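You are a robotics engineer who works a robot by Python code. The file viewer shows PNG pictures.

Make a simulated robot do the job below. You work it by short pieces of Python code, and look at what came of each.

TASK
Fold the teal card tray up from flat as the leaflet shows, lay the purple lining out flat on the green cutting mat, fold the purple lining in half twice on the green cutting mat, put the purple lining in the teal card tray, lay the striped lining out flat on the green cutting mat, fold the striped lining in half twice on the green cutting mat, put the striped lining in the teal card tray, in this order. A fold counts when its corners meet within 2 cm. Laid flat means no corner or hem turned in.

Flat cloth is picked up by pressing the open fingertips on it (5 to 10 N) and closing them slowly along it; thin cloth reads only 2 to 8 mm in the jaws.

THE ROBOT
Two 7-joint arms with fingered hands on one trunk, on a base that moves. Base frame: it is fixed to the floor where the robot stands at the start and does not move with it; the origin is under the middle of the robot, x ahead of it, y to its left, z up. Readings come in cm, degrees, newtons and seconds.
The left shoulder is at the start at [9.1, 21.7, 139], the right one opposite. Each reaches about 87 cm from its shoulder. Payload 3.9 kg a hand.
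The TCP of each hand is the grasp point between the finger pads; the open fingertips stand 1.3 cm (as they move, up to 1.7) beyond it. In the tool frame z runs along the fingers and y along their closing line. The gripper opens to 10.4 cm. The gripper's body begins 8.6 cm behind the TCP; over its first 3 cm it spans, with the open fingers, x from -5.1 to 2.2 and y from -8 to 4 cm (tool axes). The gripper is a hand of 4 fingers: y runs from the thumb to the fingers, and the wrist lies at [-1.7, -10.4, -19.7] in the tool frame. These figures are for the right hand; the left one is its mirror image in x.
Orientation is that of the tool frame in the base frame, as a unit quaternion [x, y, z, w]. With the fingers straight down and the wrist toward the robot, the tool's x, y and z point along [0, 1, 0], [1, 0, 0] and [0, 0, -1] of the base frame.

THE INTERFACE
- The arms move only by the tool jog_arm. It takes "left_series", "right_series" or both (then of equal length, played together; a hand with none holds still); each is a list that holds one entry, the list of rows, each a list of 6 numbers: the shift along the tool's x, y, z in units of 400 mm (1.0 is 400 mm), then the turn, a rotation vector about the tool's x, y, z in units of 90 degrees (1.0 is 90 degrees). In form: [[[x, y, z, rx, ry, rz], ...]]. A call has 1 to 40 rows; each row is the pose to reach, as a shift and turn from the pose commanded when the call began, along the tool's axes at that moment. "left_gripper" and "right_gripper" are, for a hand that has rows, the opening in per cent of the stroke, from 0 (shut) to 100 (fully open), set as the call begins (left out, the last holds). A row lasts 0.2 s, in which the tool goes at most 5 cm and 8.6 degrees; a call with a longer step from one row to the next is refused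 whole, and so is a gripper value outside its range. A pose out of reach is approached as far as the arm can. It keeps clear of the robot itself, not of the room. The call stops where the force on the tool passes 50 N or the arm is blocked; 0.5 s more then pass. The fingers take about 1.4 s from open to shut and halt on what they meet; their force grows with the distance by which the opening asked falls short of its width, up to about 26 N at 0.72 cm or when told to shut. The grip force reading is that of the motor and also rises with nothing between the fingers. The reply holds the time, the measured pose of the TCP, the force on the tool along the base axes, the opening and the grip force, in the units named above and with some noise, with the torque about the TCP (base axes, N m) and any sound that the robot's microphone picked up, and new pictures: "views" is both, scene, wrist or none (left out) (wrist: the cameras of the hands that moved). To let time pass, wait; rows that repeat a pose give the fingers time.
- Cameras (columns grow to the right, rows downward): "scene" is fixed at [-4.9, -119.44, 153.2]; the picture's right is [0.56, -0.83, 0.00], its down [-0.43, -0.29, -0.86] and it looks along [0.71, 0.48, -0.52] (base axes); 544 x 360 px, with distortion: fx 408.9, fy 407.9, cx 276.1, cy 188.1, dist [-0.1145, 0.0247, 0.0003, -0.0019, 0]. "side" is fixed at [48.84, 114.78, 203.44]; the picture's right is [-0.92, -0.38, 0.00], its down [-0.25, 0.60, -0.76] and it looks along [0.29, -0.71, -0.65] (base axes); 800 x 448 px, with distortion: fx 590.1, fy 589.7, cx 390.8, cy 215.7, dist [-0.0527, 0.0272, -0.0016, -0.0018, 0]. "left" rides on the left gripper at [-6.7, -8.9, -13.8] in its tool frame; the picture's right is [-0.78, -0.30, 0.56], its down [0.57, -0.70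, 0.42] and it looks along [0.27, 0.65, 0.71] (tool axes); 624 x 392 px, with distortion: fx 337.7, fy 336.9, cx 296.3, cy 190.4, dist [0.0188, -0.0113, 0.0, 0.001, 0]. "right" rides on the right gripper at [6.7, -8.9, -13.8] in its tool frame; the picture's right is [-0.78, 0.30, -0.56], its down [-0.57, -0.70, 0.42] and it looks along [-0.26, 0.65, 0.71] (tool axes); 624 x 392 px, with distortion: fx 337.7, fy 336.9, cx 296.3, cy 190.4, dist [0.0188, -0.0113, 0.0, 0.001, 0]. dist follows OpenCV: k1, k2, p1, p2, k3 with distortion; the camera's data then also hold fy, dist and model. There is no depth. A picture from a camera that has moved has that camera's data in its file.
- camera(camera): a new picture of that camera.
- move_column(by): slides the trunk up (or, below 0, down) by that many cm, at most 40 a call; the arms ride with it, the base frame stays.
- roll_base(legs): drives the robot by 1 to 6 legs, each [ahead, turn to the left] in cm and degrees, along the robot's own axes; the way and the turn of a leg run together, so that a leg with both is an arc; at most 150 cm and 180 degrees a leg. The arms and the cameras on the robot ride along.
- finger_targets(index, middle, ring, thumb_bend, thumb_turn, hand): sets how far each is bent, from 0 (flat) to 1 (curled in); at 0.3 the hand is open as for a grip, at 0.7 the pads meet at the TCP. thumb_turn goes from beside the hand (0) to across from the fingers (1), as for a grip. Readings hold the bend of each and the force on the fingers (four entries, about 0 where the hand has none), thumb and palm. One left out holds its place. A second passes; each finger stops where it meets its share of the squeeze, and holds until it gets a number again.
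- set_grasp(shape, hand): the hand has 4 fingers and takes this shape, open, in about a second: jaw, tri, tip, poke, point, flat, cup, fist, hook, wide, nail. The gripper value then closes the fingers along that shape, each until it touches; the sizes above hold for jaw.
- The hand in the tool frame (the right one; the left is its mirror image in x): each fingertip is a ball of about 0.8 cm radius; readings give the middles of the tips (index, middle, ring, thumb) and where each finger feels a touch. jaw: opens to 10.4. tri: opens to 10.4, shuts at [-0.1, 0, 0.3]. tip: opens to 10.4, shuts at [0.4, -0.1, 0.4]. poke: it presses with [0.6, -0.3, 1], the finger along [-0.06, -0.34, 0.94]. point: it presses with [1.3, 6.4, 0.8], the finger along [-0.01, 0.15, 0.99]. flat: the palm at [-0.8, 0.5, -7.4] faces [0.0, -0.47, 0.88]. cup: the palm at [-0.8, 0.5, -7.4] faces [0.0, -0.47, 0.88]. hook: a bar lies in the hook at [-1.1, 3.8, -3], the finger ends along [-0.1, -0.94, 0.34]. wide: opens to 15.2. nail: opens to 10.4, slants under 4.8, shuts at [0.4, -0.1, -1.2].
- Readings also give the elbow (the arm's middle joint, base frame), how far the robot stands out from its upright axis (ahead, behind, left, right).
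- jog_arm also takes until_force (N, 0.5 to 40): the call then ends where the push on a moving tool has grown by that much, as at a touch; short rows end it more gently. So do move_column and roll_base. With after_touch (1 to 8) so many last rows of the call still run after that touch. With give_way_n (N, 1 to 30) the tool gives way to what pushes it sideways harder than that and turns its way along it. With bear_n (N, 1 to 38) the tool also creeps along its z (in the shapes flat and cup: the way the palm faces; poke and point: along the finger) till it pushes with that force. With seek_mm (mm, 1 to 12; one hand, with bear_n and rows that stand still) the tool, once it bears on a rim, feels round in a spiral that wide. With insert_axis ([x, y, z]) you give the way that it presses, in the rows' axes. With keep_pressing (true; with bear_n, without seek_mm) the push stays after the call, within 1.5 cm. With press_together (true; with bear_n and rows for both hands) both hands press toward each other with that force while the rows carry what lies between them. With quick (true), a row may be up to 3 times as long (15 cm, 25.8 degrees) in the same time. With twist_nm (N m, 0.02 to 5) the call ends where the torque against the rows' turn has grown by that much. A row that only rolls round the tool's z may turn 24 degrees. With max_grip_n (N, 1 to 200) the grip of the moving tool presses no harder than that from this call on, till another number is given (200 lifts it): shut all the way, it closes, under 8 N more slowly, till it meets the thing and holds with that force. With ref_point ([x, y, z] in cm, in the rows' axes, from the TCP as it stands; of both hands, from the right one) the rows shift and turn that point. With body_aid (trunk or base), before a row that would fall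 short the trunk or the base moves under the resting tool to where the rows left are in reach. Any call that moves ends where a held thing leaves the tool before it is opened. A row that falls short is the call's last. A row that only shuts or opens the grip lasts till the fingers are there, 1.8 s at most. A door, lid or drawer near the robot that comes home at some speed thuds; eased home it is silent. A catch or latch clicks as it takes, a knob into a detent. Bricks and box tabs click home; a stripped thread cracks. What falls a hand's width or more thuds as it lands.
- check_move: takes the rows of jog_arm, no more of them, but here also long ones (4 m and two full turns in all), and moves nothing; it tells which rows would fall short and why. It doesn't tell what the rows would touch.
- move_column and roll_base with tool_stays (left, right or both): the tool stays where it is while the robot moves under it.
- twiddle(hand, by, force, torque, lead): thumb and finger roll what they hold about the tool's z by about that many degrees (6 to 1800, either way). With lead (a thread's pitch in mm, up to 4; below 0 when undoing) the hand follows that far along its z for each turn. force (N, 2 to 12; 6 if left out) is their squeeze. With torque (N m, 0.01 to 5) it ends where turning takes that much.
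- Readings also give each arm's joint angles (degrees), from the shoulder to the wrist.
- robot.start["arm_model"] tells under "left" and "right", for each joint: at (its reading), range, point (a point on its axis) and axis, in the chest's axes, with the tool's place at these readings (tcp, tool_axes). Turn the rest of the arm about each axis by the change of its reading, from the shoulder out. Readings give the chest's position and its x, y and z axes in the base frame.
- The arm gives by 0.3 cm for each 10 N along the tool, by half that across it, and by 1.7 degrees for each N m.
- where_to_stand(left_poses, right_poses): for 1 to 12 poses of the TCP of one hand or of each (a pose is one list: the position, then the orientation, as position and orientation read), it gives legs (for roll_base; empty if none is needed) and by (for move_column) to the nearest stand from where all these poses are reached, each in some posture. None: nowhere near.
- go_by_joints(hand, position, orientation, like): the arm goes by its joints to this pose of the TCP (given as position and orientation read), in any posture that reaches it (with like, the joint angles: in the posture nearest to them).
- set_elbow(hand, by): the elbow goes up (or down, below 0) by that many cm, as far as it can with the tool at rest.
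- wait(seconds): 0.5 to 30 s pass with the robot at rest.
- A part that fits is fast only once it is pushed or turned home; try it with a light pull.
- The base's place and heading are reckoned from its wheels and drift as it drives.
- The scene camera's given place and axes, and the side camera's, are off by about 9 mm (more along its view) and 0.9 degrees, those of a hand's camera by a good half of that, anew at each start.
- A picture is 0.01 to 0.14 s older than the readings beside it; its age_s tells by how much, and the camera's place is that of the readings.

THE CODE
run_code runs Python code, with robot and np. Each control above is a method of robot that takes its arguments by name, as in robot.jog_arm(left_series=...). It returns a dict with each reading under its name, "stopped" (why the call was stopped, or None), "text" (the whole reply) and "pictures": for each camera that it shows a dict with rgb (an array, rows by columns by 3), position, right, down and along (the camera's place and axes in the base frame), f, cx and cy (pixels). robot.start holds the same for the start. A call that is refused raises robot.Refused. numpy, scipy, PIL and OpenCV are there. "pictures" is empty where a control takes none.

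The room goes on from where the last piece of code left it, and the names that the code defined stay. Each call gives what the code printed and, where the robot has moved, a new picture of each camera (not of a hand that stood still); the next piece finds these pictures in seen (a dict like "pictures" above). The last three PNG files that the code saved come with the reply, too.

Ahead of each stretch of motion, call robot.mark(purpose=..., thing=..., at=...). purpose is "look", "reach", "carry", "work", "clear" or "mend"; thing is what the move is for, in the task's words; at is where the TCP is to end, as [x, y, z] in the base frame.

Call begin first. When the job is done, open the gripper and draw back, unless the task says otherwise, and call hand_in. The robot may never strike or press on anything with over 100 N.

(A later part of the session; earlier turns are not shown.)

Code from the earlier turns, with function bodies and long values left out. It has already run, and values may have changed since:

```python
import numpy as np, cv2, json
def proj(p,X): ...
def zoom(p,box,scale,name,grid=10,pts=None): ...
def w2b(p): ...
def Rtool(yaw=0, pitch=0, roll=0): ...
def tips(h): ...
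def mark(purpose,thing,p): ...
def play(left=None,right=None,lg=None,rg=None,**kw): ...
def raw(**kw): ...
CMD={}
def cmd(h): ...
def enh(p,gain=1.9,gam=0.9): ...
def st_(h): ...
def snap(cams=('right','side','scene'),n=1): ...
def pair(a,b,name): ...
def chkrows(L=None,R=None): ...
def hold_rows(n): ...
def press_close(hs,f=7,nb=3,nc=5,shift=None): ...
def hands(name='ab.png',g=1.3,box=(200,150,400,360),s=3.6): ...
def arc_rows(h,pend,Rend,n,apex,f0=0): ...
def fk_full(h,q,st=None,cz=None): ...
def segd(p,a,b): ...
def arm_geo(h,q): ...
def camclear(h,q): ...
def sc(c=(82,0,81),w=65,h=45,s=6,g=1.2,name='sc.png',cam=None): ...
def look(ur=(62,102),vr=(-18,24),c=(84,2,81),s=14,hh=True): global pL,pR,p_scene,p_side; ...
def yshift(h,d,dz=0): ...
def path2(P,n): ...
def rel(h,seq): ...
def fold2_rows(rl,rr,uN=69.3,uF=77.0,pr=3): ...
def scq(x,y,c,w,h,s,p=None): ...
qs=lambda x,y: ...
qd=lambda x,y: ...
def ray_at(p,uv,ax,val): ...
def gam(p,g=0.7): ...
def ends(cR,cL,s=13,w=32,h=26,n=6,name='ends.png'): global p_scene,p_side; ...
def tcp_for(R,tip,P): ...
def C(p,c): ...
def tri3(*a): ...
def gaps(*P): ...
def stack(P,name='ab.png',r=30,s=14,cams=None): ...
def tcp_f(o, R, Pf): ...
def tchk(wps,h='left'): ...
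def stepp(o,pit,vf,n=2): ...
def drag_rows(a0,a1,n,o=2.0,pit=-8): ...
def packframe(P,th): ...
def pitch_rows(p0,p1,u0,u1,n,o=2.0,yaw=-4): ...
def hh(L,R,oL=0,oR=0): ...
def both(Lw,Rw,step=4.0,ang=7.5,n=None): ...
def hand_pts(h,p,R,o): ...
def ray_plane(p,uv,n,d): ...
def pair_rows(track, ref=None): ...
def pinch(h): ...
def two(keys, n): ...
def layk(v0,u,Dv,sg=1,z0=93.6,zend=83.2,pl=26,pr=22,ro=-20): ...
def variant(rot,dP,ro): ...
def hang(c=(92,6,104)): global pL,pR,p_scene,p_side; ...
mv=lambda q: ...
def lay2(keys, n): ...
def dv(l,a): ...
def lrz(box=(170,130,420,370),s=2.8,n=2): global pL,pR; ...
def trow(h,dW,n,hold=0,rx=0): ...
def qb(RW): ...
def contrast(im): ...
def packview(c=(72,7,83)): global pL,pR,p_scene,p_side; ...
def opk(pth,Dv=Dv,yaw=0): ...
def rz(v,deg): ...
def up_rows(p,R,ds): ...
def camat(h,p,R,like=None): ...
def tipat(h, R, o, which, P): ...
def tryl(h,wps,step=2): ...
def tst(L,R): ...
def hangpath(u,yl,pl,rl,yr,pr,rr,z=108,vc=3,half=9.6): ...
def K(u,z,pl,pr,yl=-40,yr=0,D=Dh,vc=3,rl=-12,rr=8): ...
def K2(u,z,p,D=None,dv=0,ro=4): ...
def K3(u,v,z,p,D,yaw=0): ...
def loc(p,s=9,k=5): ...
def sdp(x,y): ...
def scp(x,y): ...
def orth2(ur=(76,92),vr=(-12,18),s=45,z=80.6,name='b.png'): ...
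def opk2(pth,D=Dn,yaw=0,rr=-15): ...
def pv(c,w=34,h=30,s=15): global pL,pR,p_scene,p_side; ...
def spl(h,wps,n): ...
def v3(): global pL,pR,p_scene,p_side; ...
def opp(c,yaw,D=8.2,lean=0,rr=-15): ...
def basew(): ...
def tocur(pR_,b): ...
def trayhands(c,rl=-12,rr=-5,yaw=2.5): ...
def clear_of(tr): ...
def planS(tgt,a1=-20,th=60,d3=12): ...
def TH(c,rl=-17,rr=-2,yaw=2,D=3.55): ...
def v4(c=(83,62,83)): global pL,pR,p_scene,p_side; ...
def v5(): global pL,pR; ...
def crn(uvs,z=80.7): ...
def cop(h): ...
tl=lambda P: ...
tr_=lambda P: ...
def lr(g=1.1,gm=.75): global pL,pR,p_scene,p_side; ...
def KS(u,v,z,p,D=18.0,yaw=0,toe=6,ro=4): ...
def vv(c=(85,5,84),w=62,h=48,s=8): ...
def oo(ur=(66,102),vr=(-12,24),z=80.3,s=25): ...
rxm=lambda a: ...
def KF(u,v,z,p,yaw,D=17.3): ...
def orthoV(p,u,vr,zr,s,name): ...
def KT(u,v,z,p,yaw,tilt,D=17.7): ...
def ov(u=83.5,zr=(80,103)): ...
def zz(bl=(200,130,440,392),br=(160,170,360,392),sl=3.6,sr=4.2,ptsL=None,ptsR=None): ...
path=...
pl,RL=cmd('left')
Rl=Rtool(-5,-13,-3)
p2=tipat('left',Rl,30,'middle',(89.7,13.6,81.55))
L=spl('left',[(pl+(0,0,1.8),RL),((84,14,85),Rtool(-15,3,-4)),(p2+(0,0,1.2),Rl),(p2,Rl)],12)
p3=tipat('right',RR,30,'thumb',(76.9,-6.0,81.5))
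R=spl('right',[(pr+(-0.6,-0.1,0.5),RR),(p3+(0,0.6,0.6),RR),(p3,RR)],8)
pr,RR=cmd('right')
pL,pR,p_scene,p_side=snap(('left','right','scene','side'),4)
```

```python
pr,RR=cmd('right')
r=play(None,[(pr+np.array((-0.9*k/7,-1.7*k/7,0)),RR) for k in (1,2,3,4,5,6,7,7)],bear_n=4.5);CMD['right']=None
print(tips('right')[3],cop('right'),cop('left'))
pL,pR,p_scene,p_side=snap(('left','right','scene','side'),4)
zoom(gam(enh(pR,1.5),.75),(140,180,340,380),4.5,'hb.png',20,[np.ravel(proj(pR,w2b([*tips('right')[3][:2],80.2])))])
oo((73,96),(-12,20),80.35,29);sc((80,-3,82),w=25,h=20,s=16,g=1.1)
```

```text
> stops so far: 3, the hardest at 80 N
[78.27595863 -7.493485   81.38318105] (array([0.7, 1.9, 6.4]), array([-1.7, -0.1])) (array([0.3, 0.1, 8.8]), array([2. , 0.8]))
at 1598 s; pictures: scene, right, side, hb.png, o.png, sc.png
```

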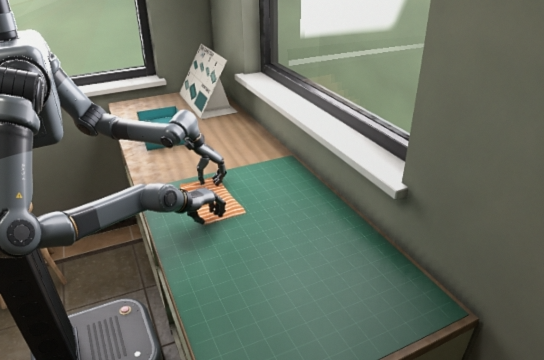

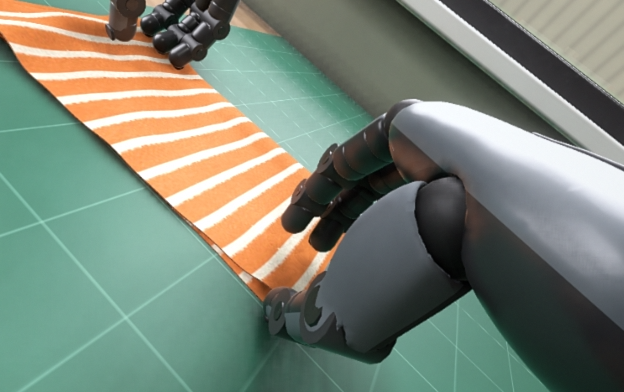

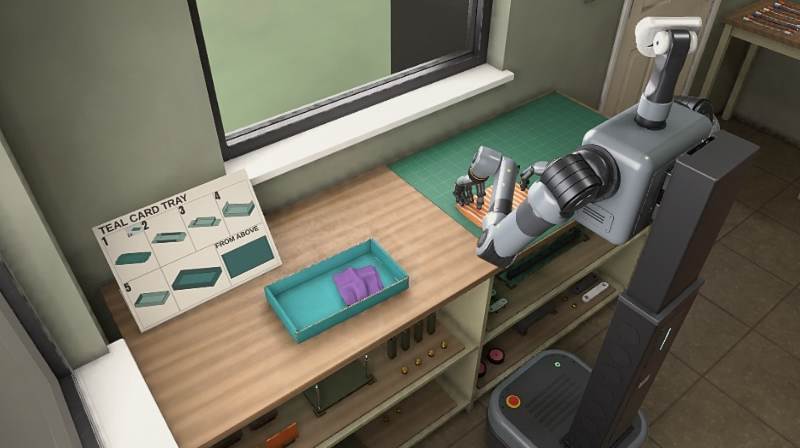

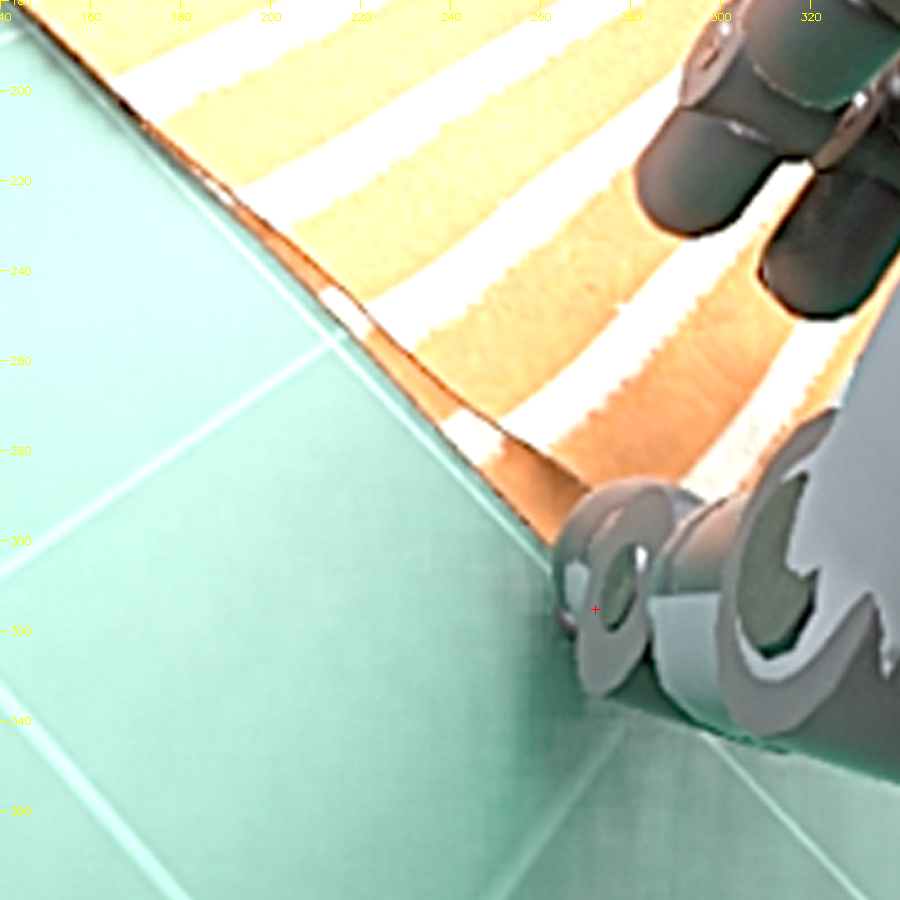

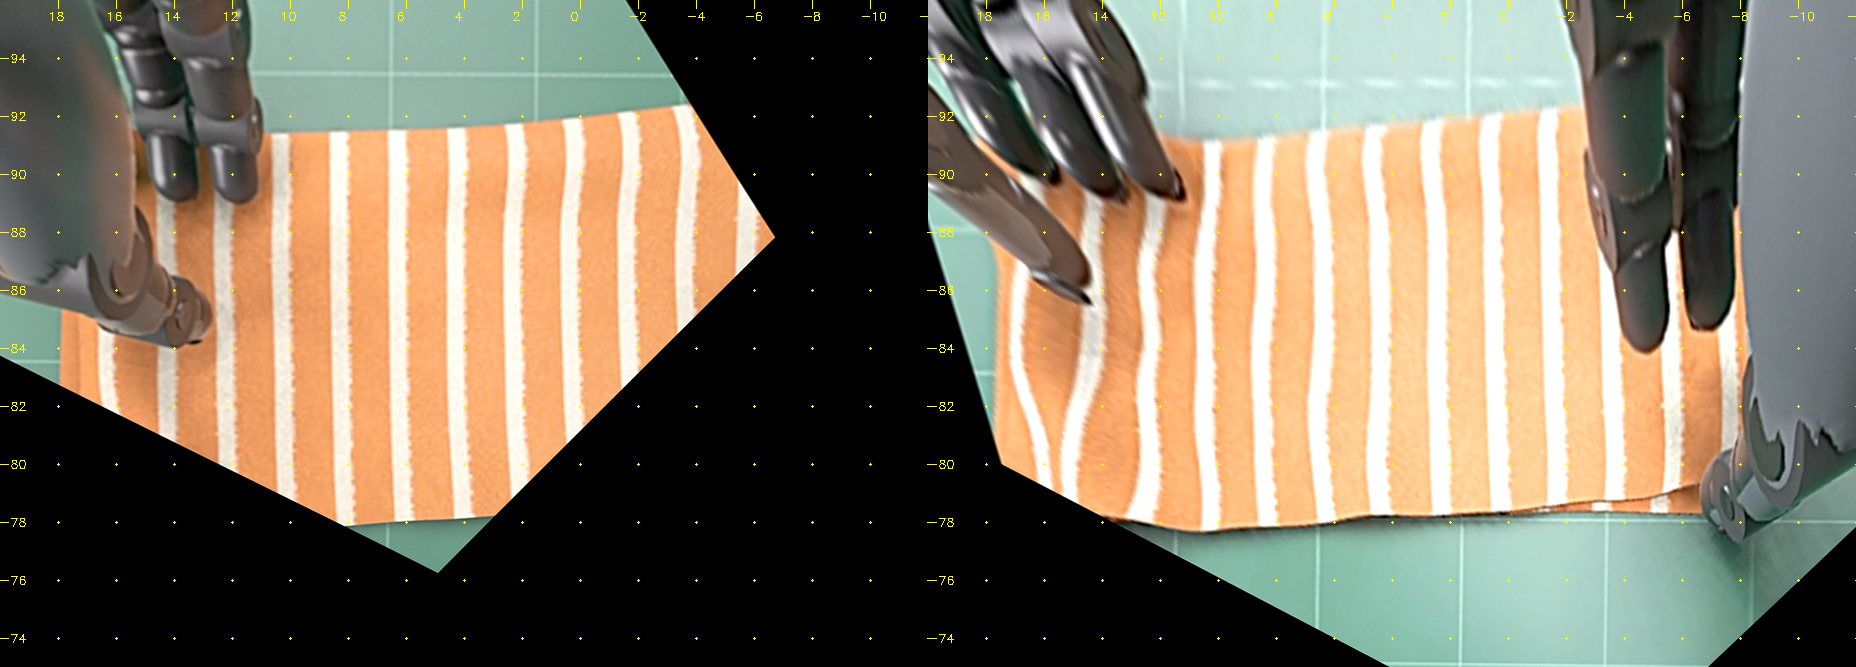

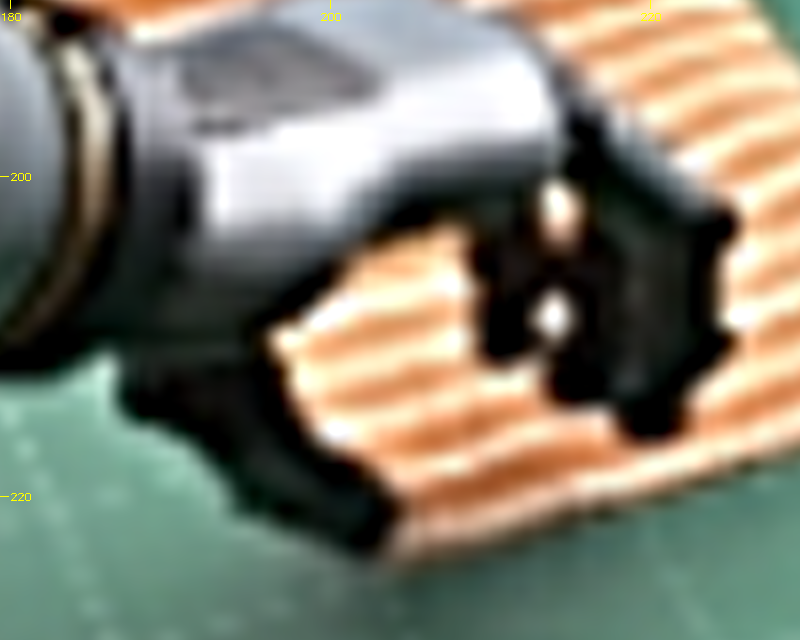

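```python
pr,RR=cmd('right')
r=play(None,[(pr+np.array((-0.2*k/3,-0.6*k/3,0)),RR) for k in (1,2,3,3)],bear_n=4.5);CMD['right']=CMD['left']=None
print(tips('right')[3],cop('right'),cop('left'))
pl,RL=cmd('left');pr,RR=cmd('right')
m,d,Rl,Rr=KF(79.5,4.8,91.5,2,0.5,D=20)
L=spl('left',[(pl+(0,0,2),RL),(np.array(m)+d/2,Rl)],9)
R=spl('right',[(pr+(-0.9,0,0.8),RR),(pr+(-1.2,0,3),RR),(np.array(m)-d/2,Rr)],9)
tst(L,R);assert chkrows(L,R)
mark('clear','striped lining',m)
r=play(L,R,50,50);print(r['stopped'])
vv((84,5,82),w=45,h=40,s=10);oo((73,96),(-11,21),80.4,29)
```

```text
> stops so far: 3, the hardest at 80 N
[78.09299503 -8.1213796  81.41228385] (array([1.5, 1.9, 6.4]), array([-1.7, -0.1])) (array([-0.5,  0.1,  7.8]), array([1.8, 0.9]))
9 [] (3.7, 39, 39) 21.4
  > stops so far: 3, the hardest at 80 N
None
at 1601 s; pictures: scene, right, left, side, lr.png, a.png, o.png
```

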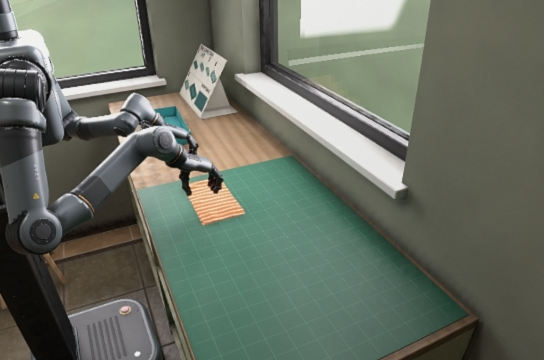

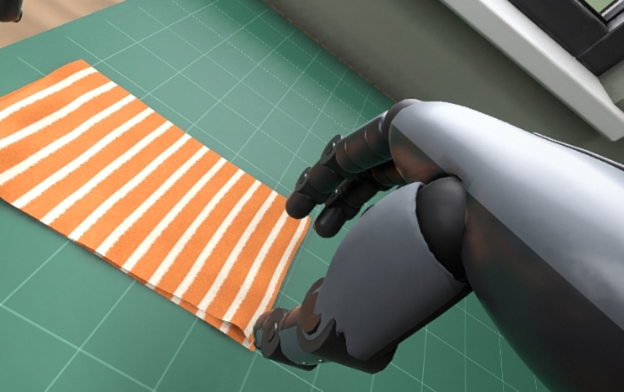

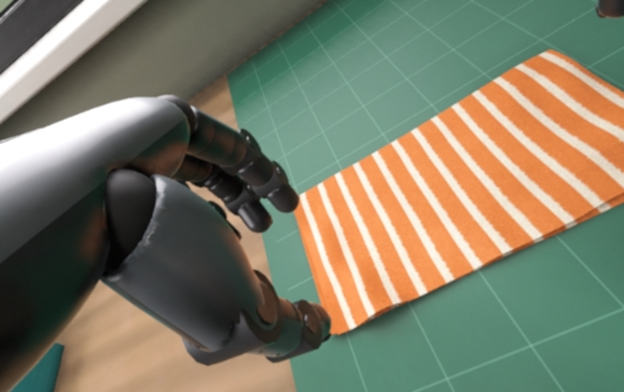

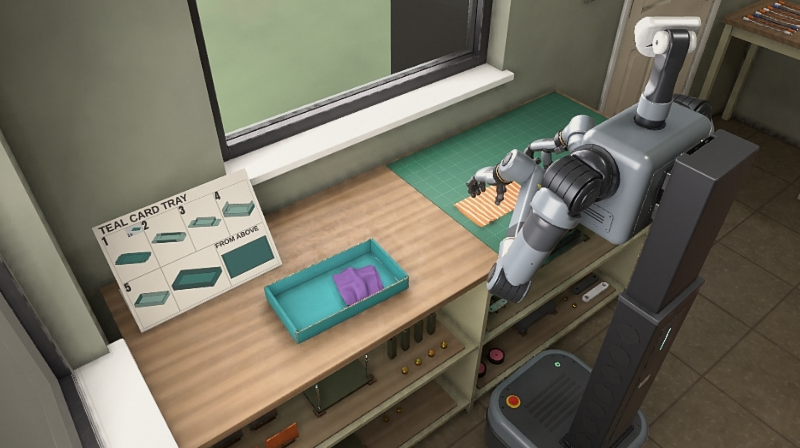

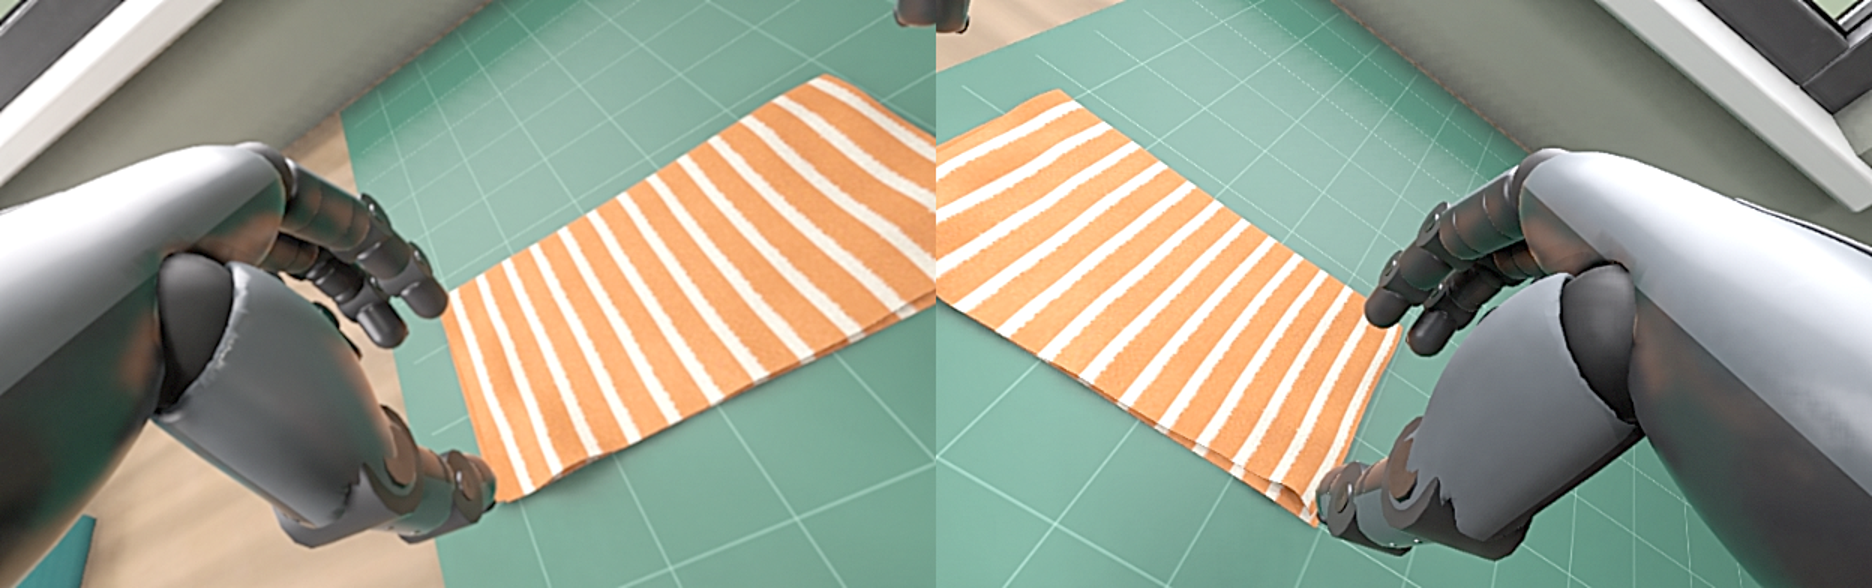

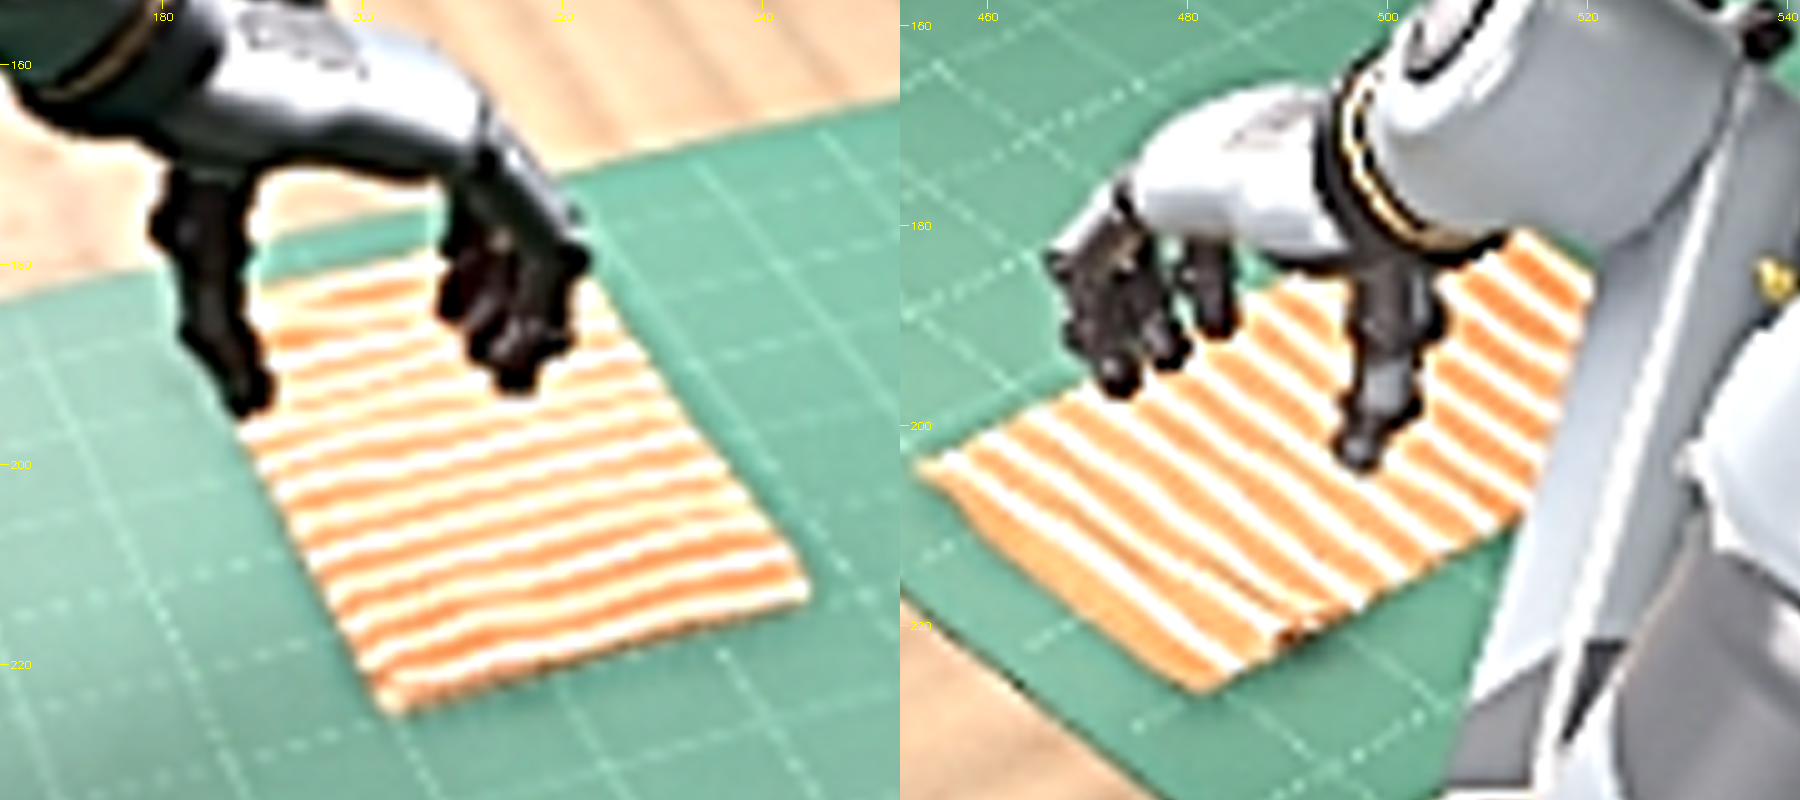

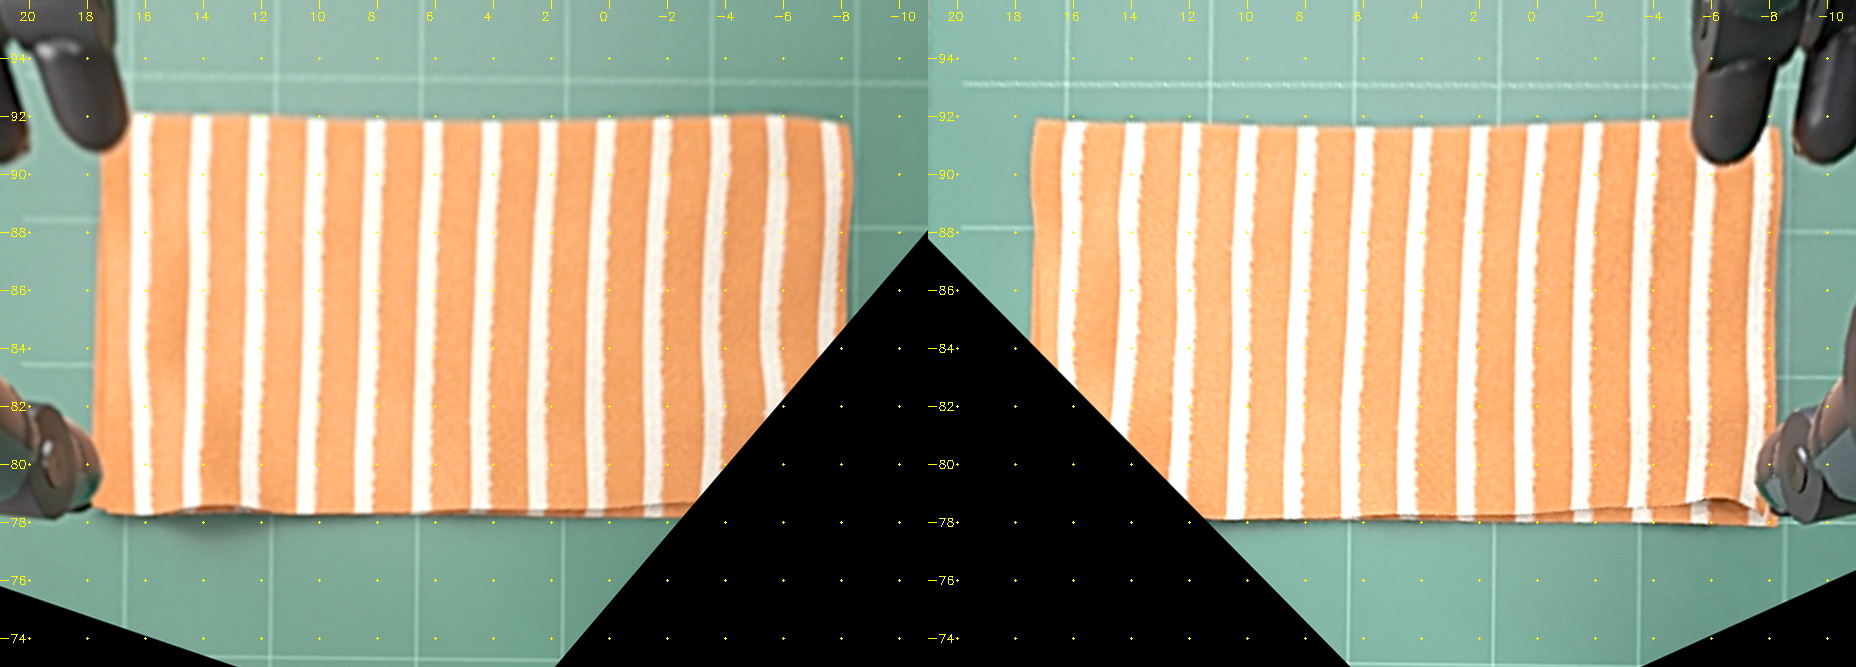

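```python
Rl=Rtool(-91.5,0.8,-4);Rr=Rtool(88.5,0.8,4)
pl=np.array((88.3,4.5,82.3));pr=np.array((80.2,4.75,82.3))
L=spl('left',[((86,11,90),Rtool(-50,1,-5)),(pl+(0.3,0.5,3),Rl),(pl,Rl)],19);R=spl('right',[((78.5,-2,90),Rtool(45,1,5)),(pr+(-0.3,-0.5,3),Rr),(pr,Rr)],19)
tst(L,R);print([x[0] for x in hh(L,R,5.2,5.2)],hh(L,R,4.6,4.6)[-1],hh(L,R,0,0)[-1])
```

```text
19 [] (0.8, 7, 32) 19.9
[4.8, 5.8, 6.9, 8.1, 9.3, 9.8, 8.6, 7.6, 6.7, 5.2, 3.3, 2.0, 1.7, 1.3, 1.7, 1.5, 1.1, 0.9, 0.8] (0.8, 7, 32) (0.8, 7, 32)
at 1601 s; pictures: scene, side
```

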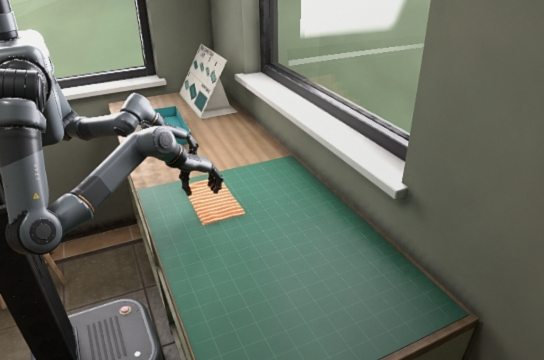

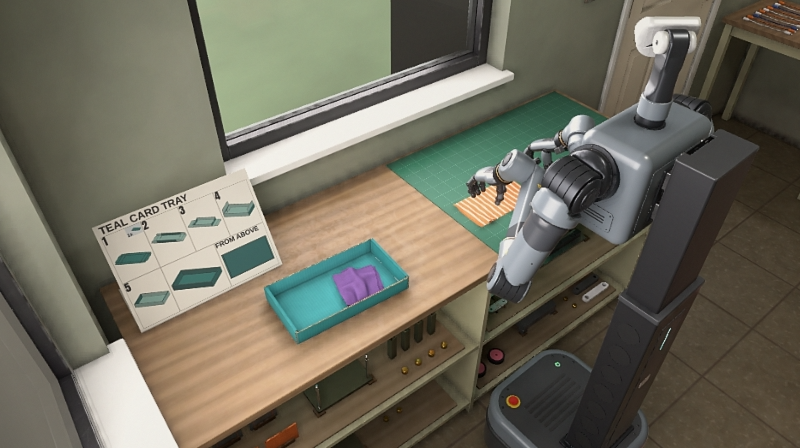

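```python
import inspect, time
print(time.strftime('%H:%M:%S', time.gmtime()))
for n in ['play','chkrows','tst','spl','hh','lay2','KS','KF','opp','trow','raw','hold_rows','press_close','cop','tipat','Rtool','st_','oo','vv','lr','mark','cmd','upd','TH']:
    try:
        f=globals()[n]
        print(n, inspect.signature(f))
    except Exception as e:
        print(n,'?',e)
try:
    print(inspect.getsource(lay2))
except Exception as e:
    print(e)
st_()
vv((84.5,4.5,80.5),70,50,6) if False else None
```

```text
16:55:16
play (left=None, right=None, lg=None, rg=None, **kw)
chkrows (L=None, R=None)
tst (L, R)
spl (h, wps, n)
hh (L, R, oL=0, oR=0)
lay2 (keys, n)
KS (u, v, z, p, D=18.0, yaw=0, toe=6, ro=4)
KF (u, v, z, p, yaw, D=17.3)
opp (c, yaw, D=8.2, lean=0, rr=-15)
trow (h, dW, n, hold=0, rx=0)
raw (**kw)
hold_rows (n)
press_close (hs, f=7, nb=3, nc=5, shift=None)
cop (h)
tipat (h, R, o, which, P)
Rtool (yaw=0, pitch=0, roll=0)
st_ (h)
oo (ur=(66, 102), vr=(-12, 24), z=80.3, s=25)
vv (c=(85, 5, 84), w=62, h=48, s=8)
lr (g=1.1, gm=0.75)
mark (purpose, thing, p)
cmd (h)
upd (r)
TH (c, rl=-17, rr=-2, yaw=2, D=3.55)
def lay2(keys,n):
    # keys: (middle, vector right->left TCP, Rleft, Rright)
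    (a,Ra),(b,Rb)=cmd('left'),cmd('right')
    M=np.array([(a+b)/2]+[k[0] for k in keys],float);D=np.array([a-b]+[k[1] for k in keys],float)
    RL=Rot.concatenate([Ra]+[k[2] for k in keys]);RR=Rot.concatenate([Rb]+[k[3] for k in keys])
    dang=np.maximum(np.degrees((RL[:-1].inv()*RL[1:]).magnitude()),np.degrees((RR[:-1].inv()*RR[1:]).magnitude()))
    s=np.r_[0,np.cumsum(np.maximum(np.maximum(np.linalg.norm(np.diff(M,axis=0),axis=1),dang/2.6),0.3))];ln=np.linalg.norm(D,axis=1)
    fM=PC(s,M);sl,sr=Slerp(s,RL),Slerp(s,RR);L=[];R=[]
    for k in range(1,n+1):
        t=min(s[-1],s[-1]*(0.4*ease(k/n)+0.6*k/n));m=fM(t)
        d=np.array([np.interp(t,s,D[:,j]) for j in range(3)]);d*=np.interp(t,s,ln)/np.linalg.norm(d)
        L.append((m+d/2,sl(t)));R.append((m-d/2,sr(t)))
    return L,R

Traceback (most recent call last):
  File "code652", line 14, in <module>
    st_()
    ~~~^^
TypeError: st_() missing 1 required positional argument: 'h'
at 1601 s; pictures: none, as the robot has not moved
```

```python
st_('left');st_('right')
vv()
oo()
```

```text
left 1601.3 None p [79.47 14.88 91.14] F [0.7 0.3 0.2] open 5.24 grip 0.1 ff [0.2, 0.1, 0.0, 0.0, 0.0, 0.0] bend [0.5, 0.5, 0.5, 0.5, 1.0]
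right 1601.3 None p [79.58 -5.32 91.42] F [-0.8 -0.  -0.7] open 5.24 grip 0.0 ff [0.0, 0.1, 0.1, 0.0, 0.0, 0.0] bend [0.5, 0.5, 0.5, 0.49, 1.0]
at 1601 s; pictures: lr.png, a.png, o.png
```

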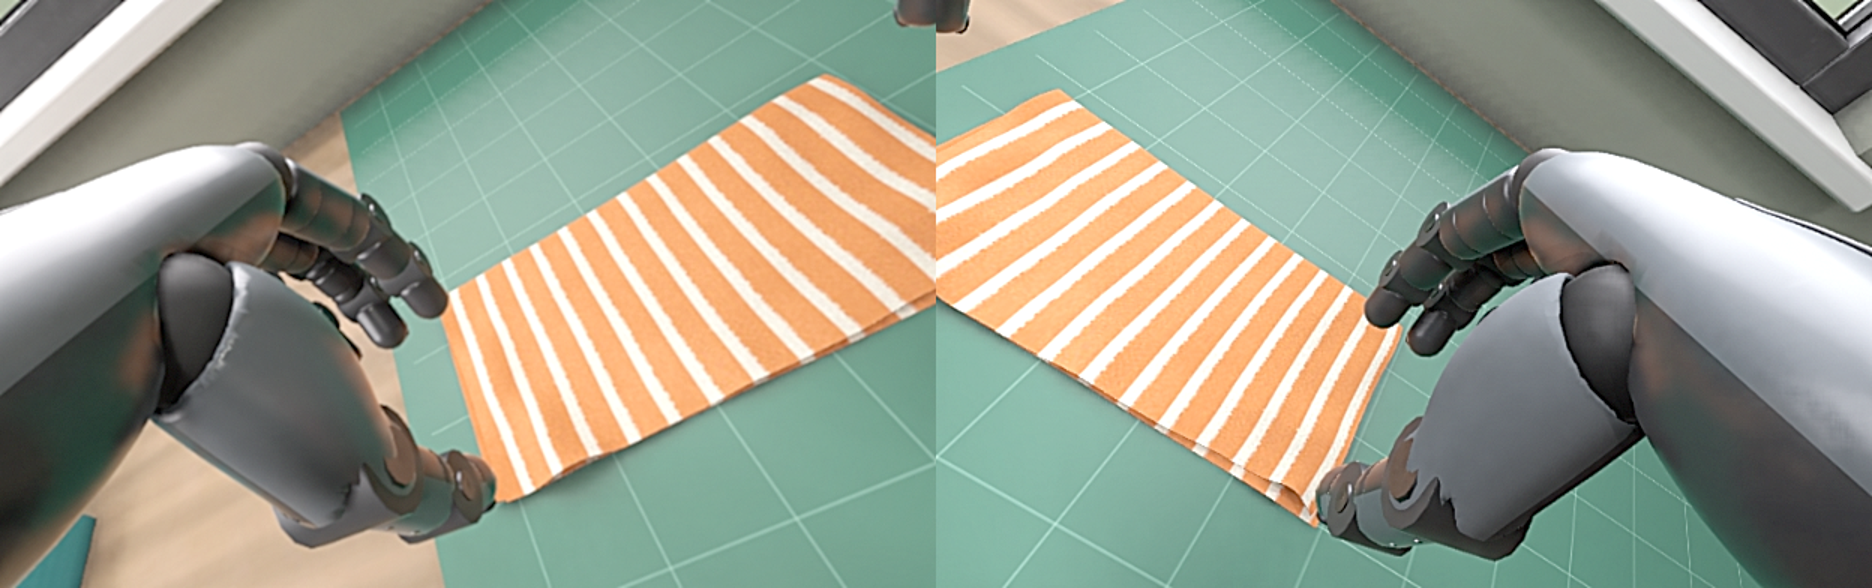

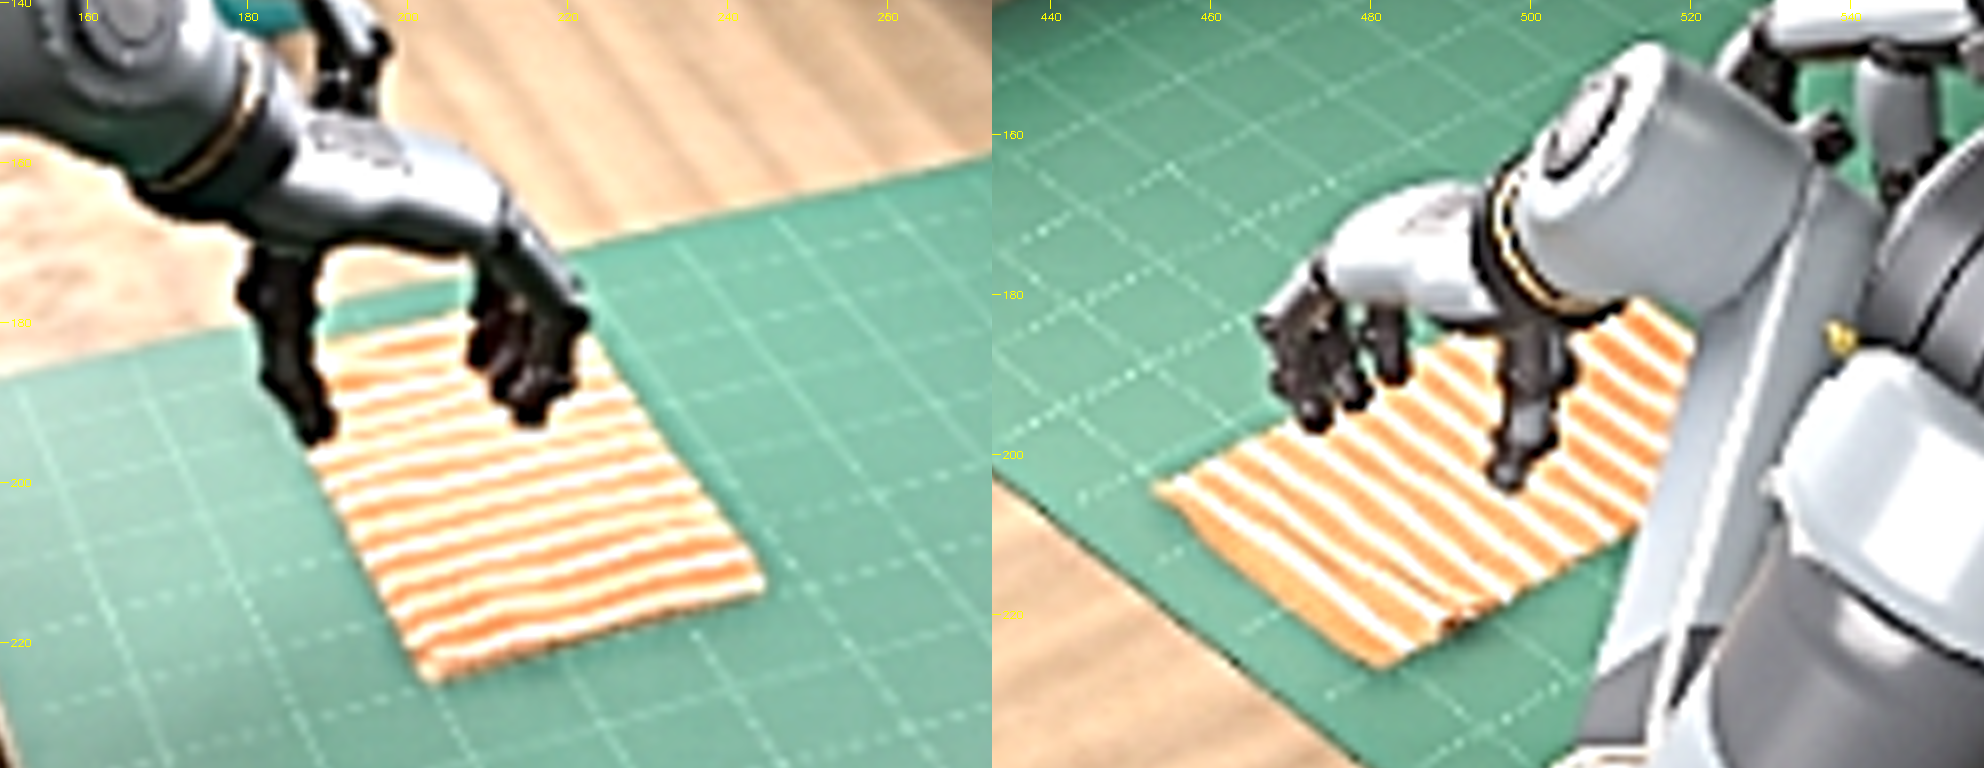

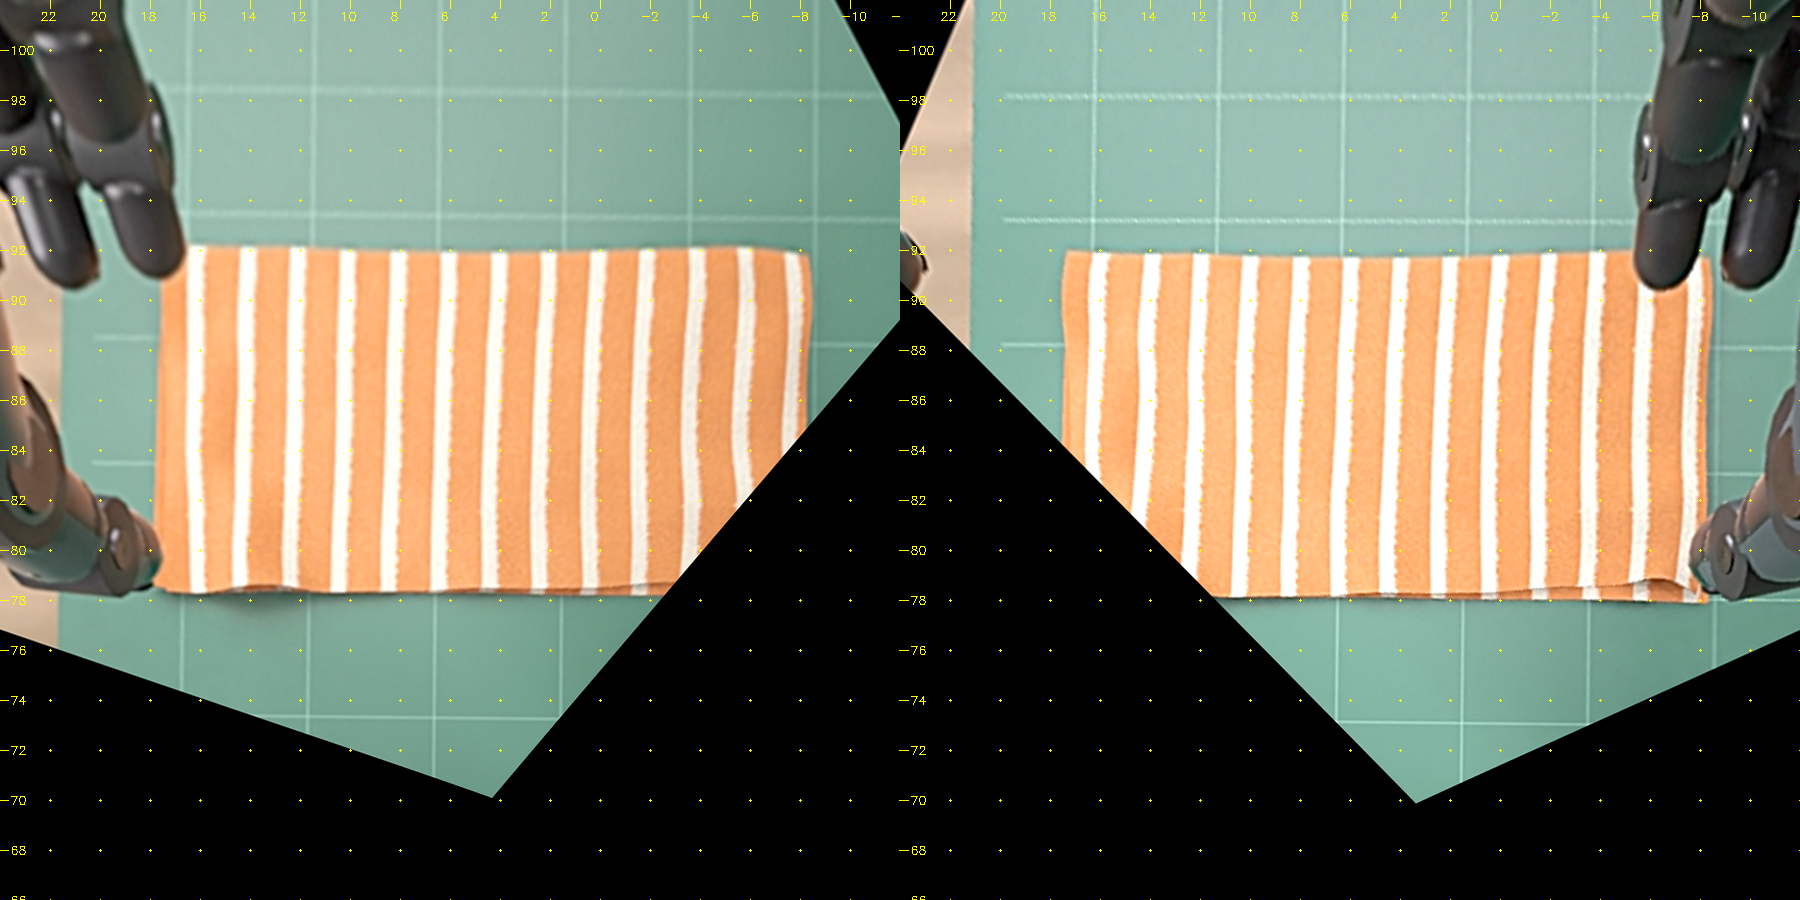

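```python
for rl,rr,ul,ur in [(-4,4,88.3,80.2),(-6,2,88.4,80.2),(-6,1,88.4,80.2),(-6,0,88.4,80.2),(-7,2,88.6,80.1)]:
    a=(np.array((ul,4.5,82.3)),Rtool(-91.5,0.8,rl));b=(np.array((ur,4.75,82.3)),Rtool(88.5,0.8,rr))
    print(rl,rr,ul,ur,hh([a],[b],4.6,4.6),hh([a],[b],0.3,0.3))
print([ (np.round(l[0],1).tolist(),np.round(r[0],1).tolist()) for l,r in zip(L,R)][::3])
print(hh(L,R,4.6,4.6))
```

```text
-4 4 88.3 80.2 [(0.8, 7, 32)] [(0.8, 7, 32)]
-6 2 88.4 80.2 [(1.5, 7, 32)] [(1.5, 7, 32)]
-6 1 88.4 80.2 [(1.7, 7, 32)] [(1.7, 7, 32)]
-6 0 88.4 80.2 [(1.9, 7, 32)] [(1.9, 7, 32)]
-7 2 88.6 80.1 [(1.9, 7, 32)] [(1.9, 7, 32)]
[([80.0, 14.7, 91.1], [79.4, -5.1, 91.4]), ([82.1, 14.0, 91.0], [78.9, -4.3, 91.1]), ([84.3, 12.6, 90.6], [78.6, -2.9, 90.5]), ([86.2, 10.8, 89.9], [78.6, -1.0, 89.5]), ([87.7, 7.9, 88.5], [79.1, 1.8, 88.1]), ([88.6, 5.4, 86.1], [79.8, 3.9, 85.9]), ([88.3, 4.5, 82.3], [80.2, 4.8, 82.3])]
[(4.8, 39, 38), (5.8, 39, 38), (6.9, 38, 38), (8.1, 38, 38), (9.3, 38, 38), (10.1, 3, 3), (8.9, 3, 3), (7.9, 3, 3), (7.1, 3, 3), (5.7, 3, 19), (3.7, 3, 19), (2.2, 2, 19), (1.7, 5, 22), (1.3, 7, 23), (1.7, 7, 23), (1.5, 7, 32), (1.1, 7, 32), (0.9, 7, 32), (0.8, 7, 32)]
at 1601 s; pictures: none, as the robot has not moved
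```

```python
eL=(np.array((88.4,4.5,82.3)),Rtool(-91.5,0.8,-6));eR=(np.array((80.2,4.75,82.3)),Rtool(88.5,0.8,1.5))
L=spl('left',[((85.6,12.4,90.4),Rtool(-36,1.5,-6)),((89.2,6.6,87.2),Rtool(-78,1,-6.5)),((88.8,4.6,84.0),Rtool(-91,0.8,-6)),eL],19)
R=spl('right',[((78.2,-2.8,90.4),Rtool(38,1.5,4)),((79.0,2.8,87.2),Rtool(76,1,2)),((79.9,4.65,84.0),Rtool(88,0.8,1.5)),eR],19)
print(hh(L,R,4.6,4.6)); print(chkrows(L,R))
def stepmax(P,h):
    q=[cmd(h)]+list(P)
    return max(np.linalg.norm(a[0]-b[0]) for a,b in zip(q,q[1:])),max(np.degrees((a[1].inv()*b[1]).magnitude()) for a,b in zip(q,q[1:]))
print(stepmax(L,'left'),stepmax(R,'right'))
if min(hh(L,R,4.6,4.6))[0]>=1.3 and chkrows(L,R) and stepmax(L,'left')[1]<8.5 and stepmax(R,'right')[1]<8.5:
    mark('reach','striped lining',eR[0])
    play(L,R,44,44);st_('left');st_('right');vv((85,5,83));oo()
```

```text
[(4.8, 39, 38), (5.8, 39, 38), (7.0, 39, 38), (8.3, 38, 38), (9.6, 38, 38), (11.0, 3, 3), (10.0, 3, 3), (9.2, 3, 3), (8.3, 3, 11), (6.9, 3, 19), (5.3, 3, 19), (4.2, 3, 19), (3.8, 2, 19), (3.6, 6, 22), (3.3, 7, 23), (3.1, 32, 23), (2.6, 7, 32), (2.1, 7, 32), (1.6, 7, 32)]
True
(np.float64(1.4566682421370873), np.float64(6.175299676000035)) (np.float64(1.4377111274640952), np.float64(5.594630554663286))
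  > stops so far: 3, the hardest at 80 N
left 1605.7 None p [88.39  4.33 82.4 ] F [-0.3 -1.  -1.1] open 4.55 grip 0.1 ff [0.0, 0.0, 0.0, 0.0, 0.0, 0.1] bend [0.52, 0.52, 0.52, 0.52, 1.0]
right 1605.7 None p [80.27  4.73 82.34] F [ 0.5 -0.5 -0.3] open 4.53 grip 0.0 ff [0.0, 0.1, 0.0, 0.0, 0.1, 0.1] bend [0.53, 0.52, 0.52, 0.52, 1.0]
at 1606 s; pictures: scene, right, left, side, lr.png, a.png, o.png
```

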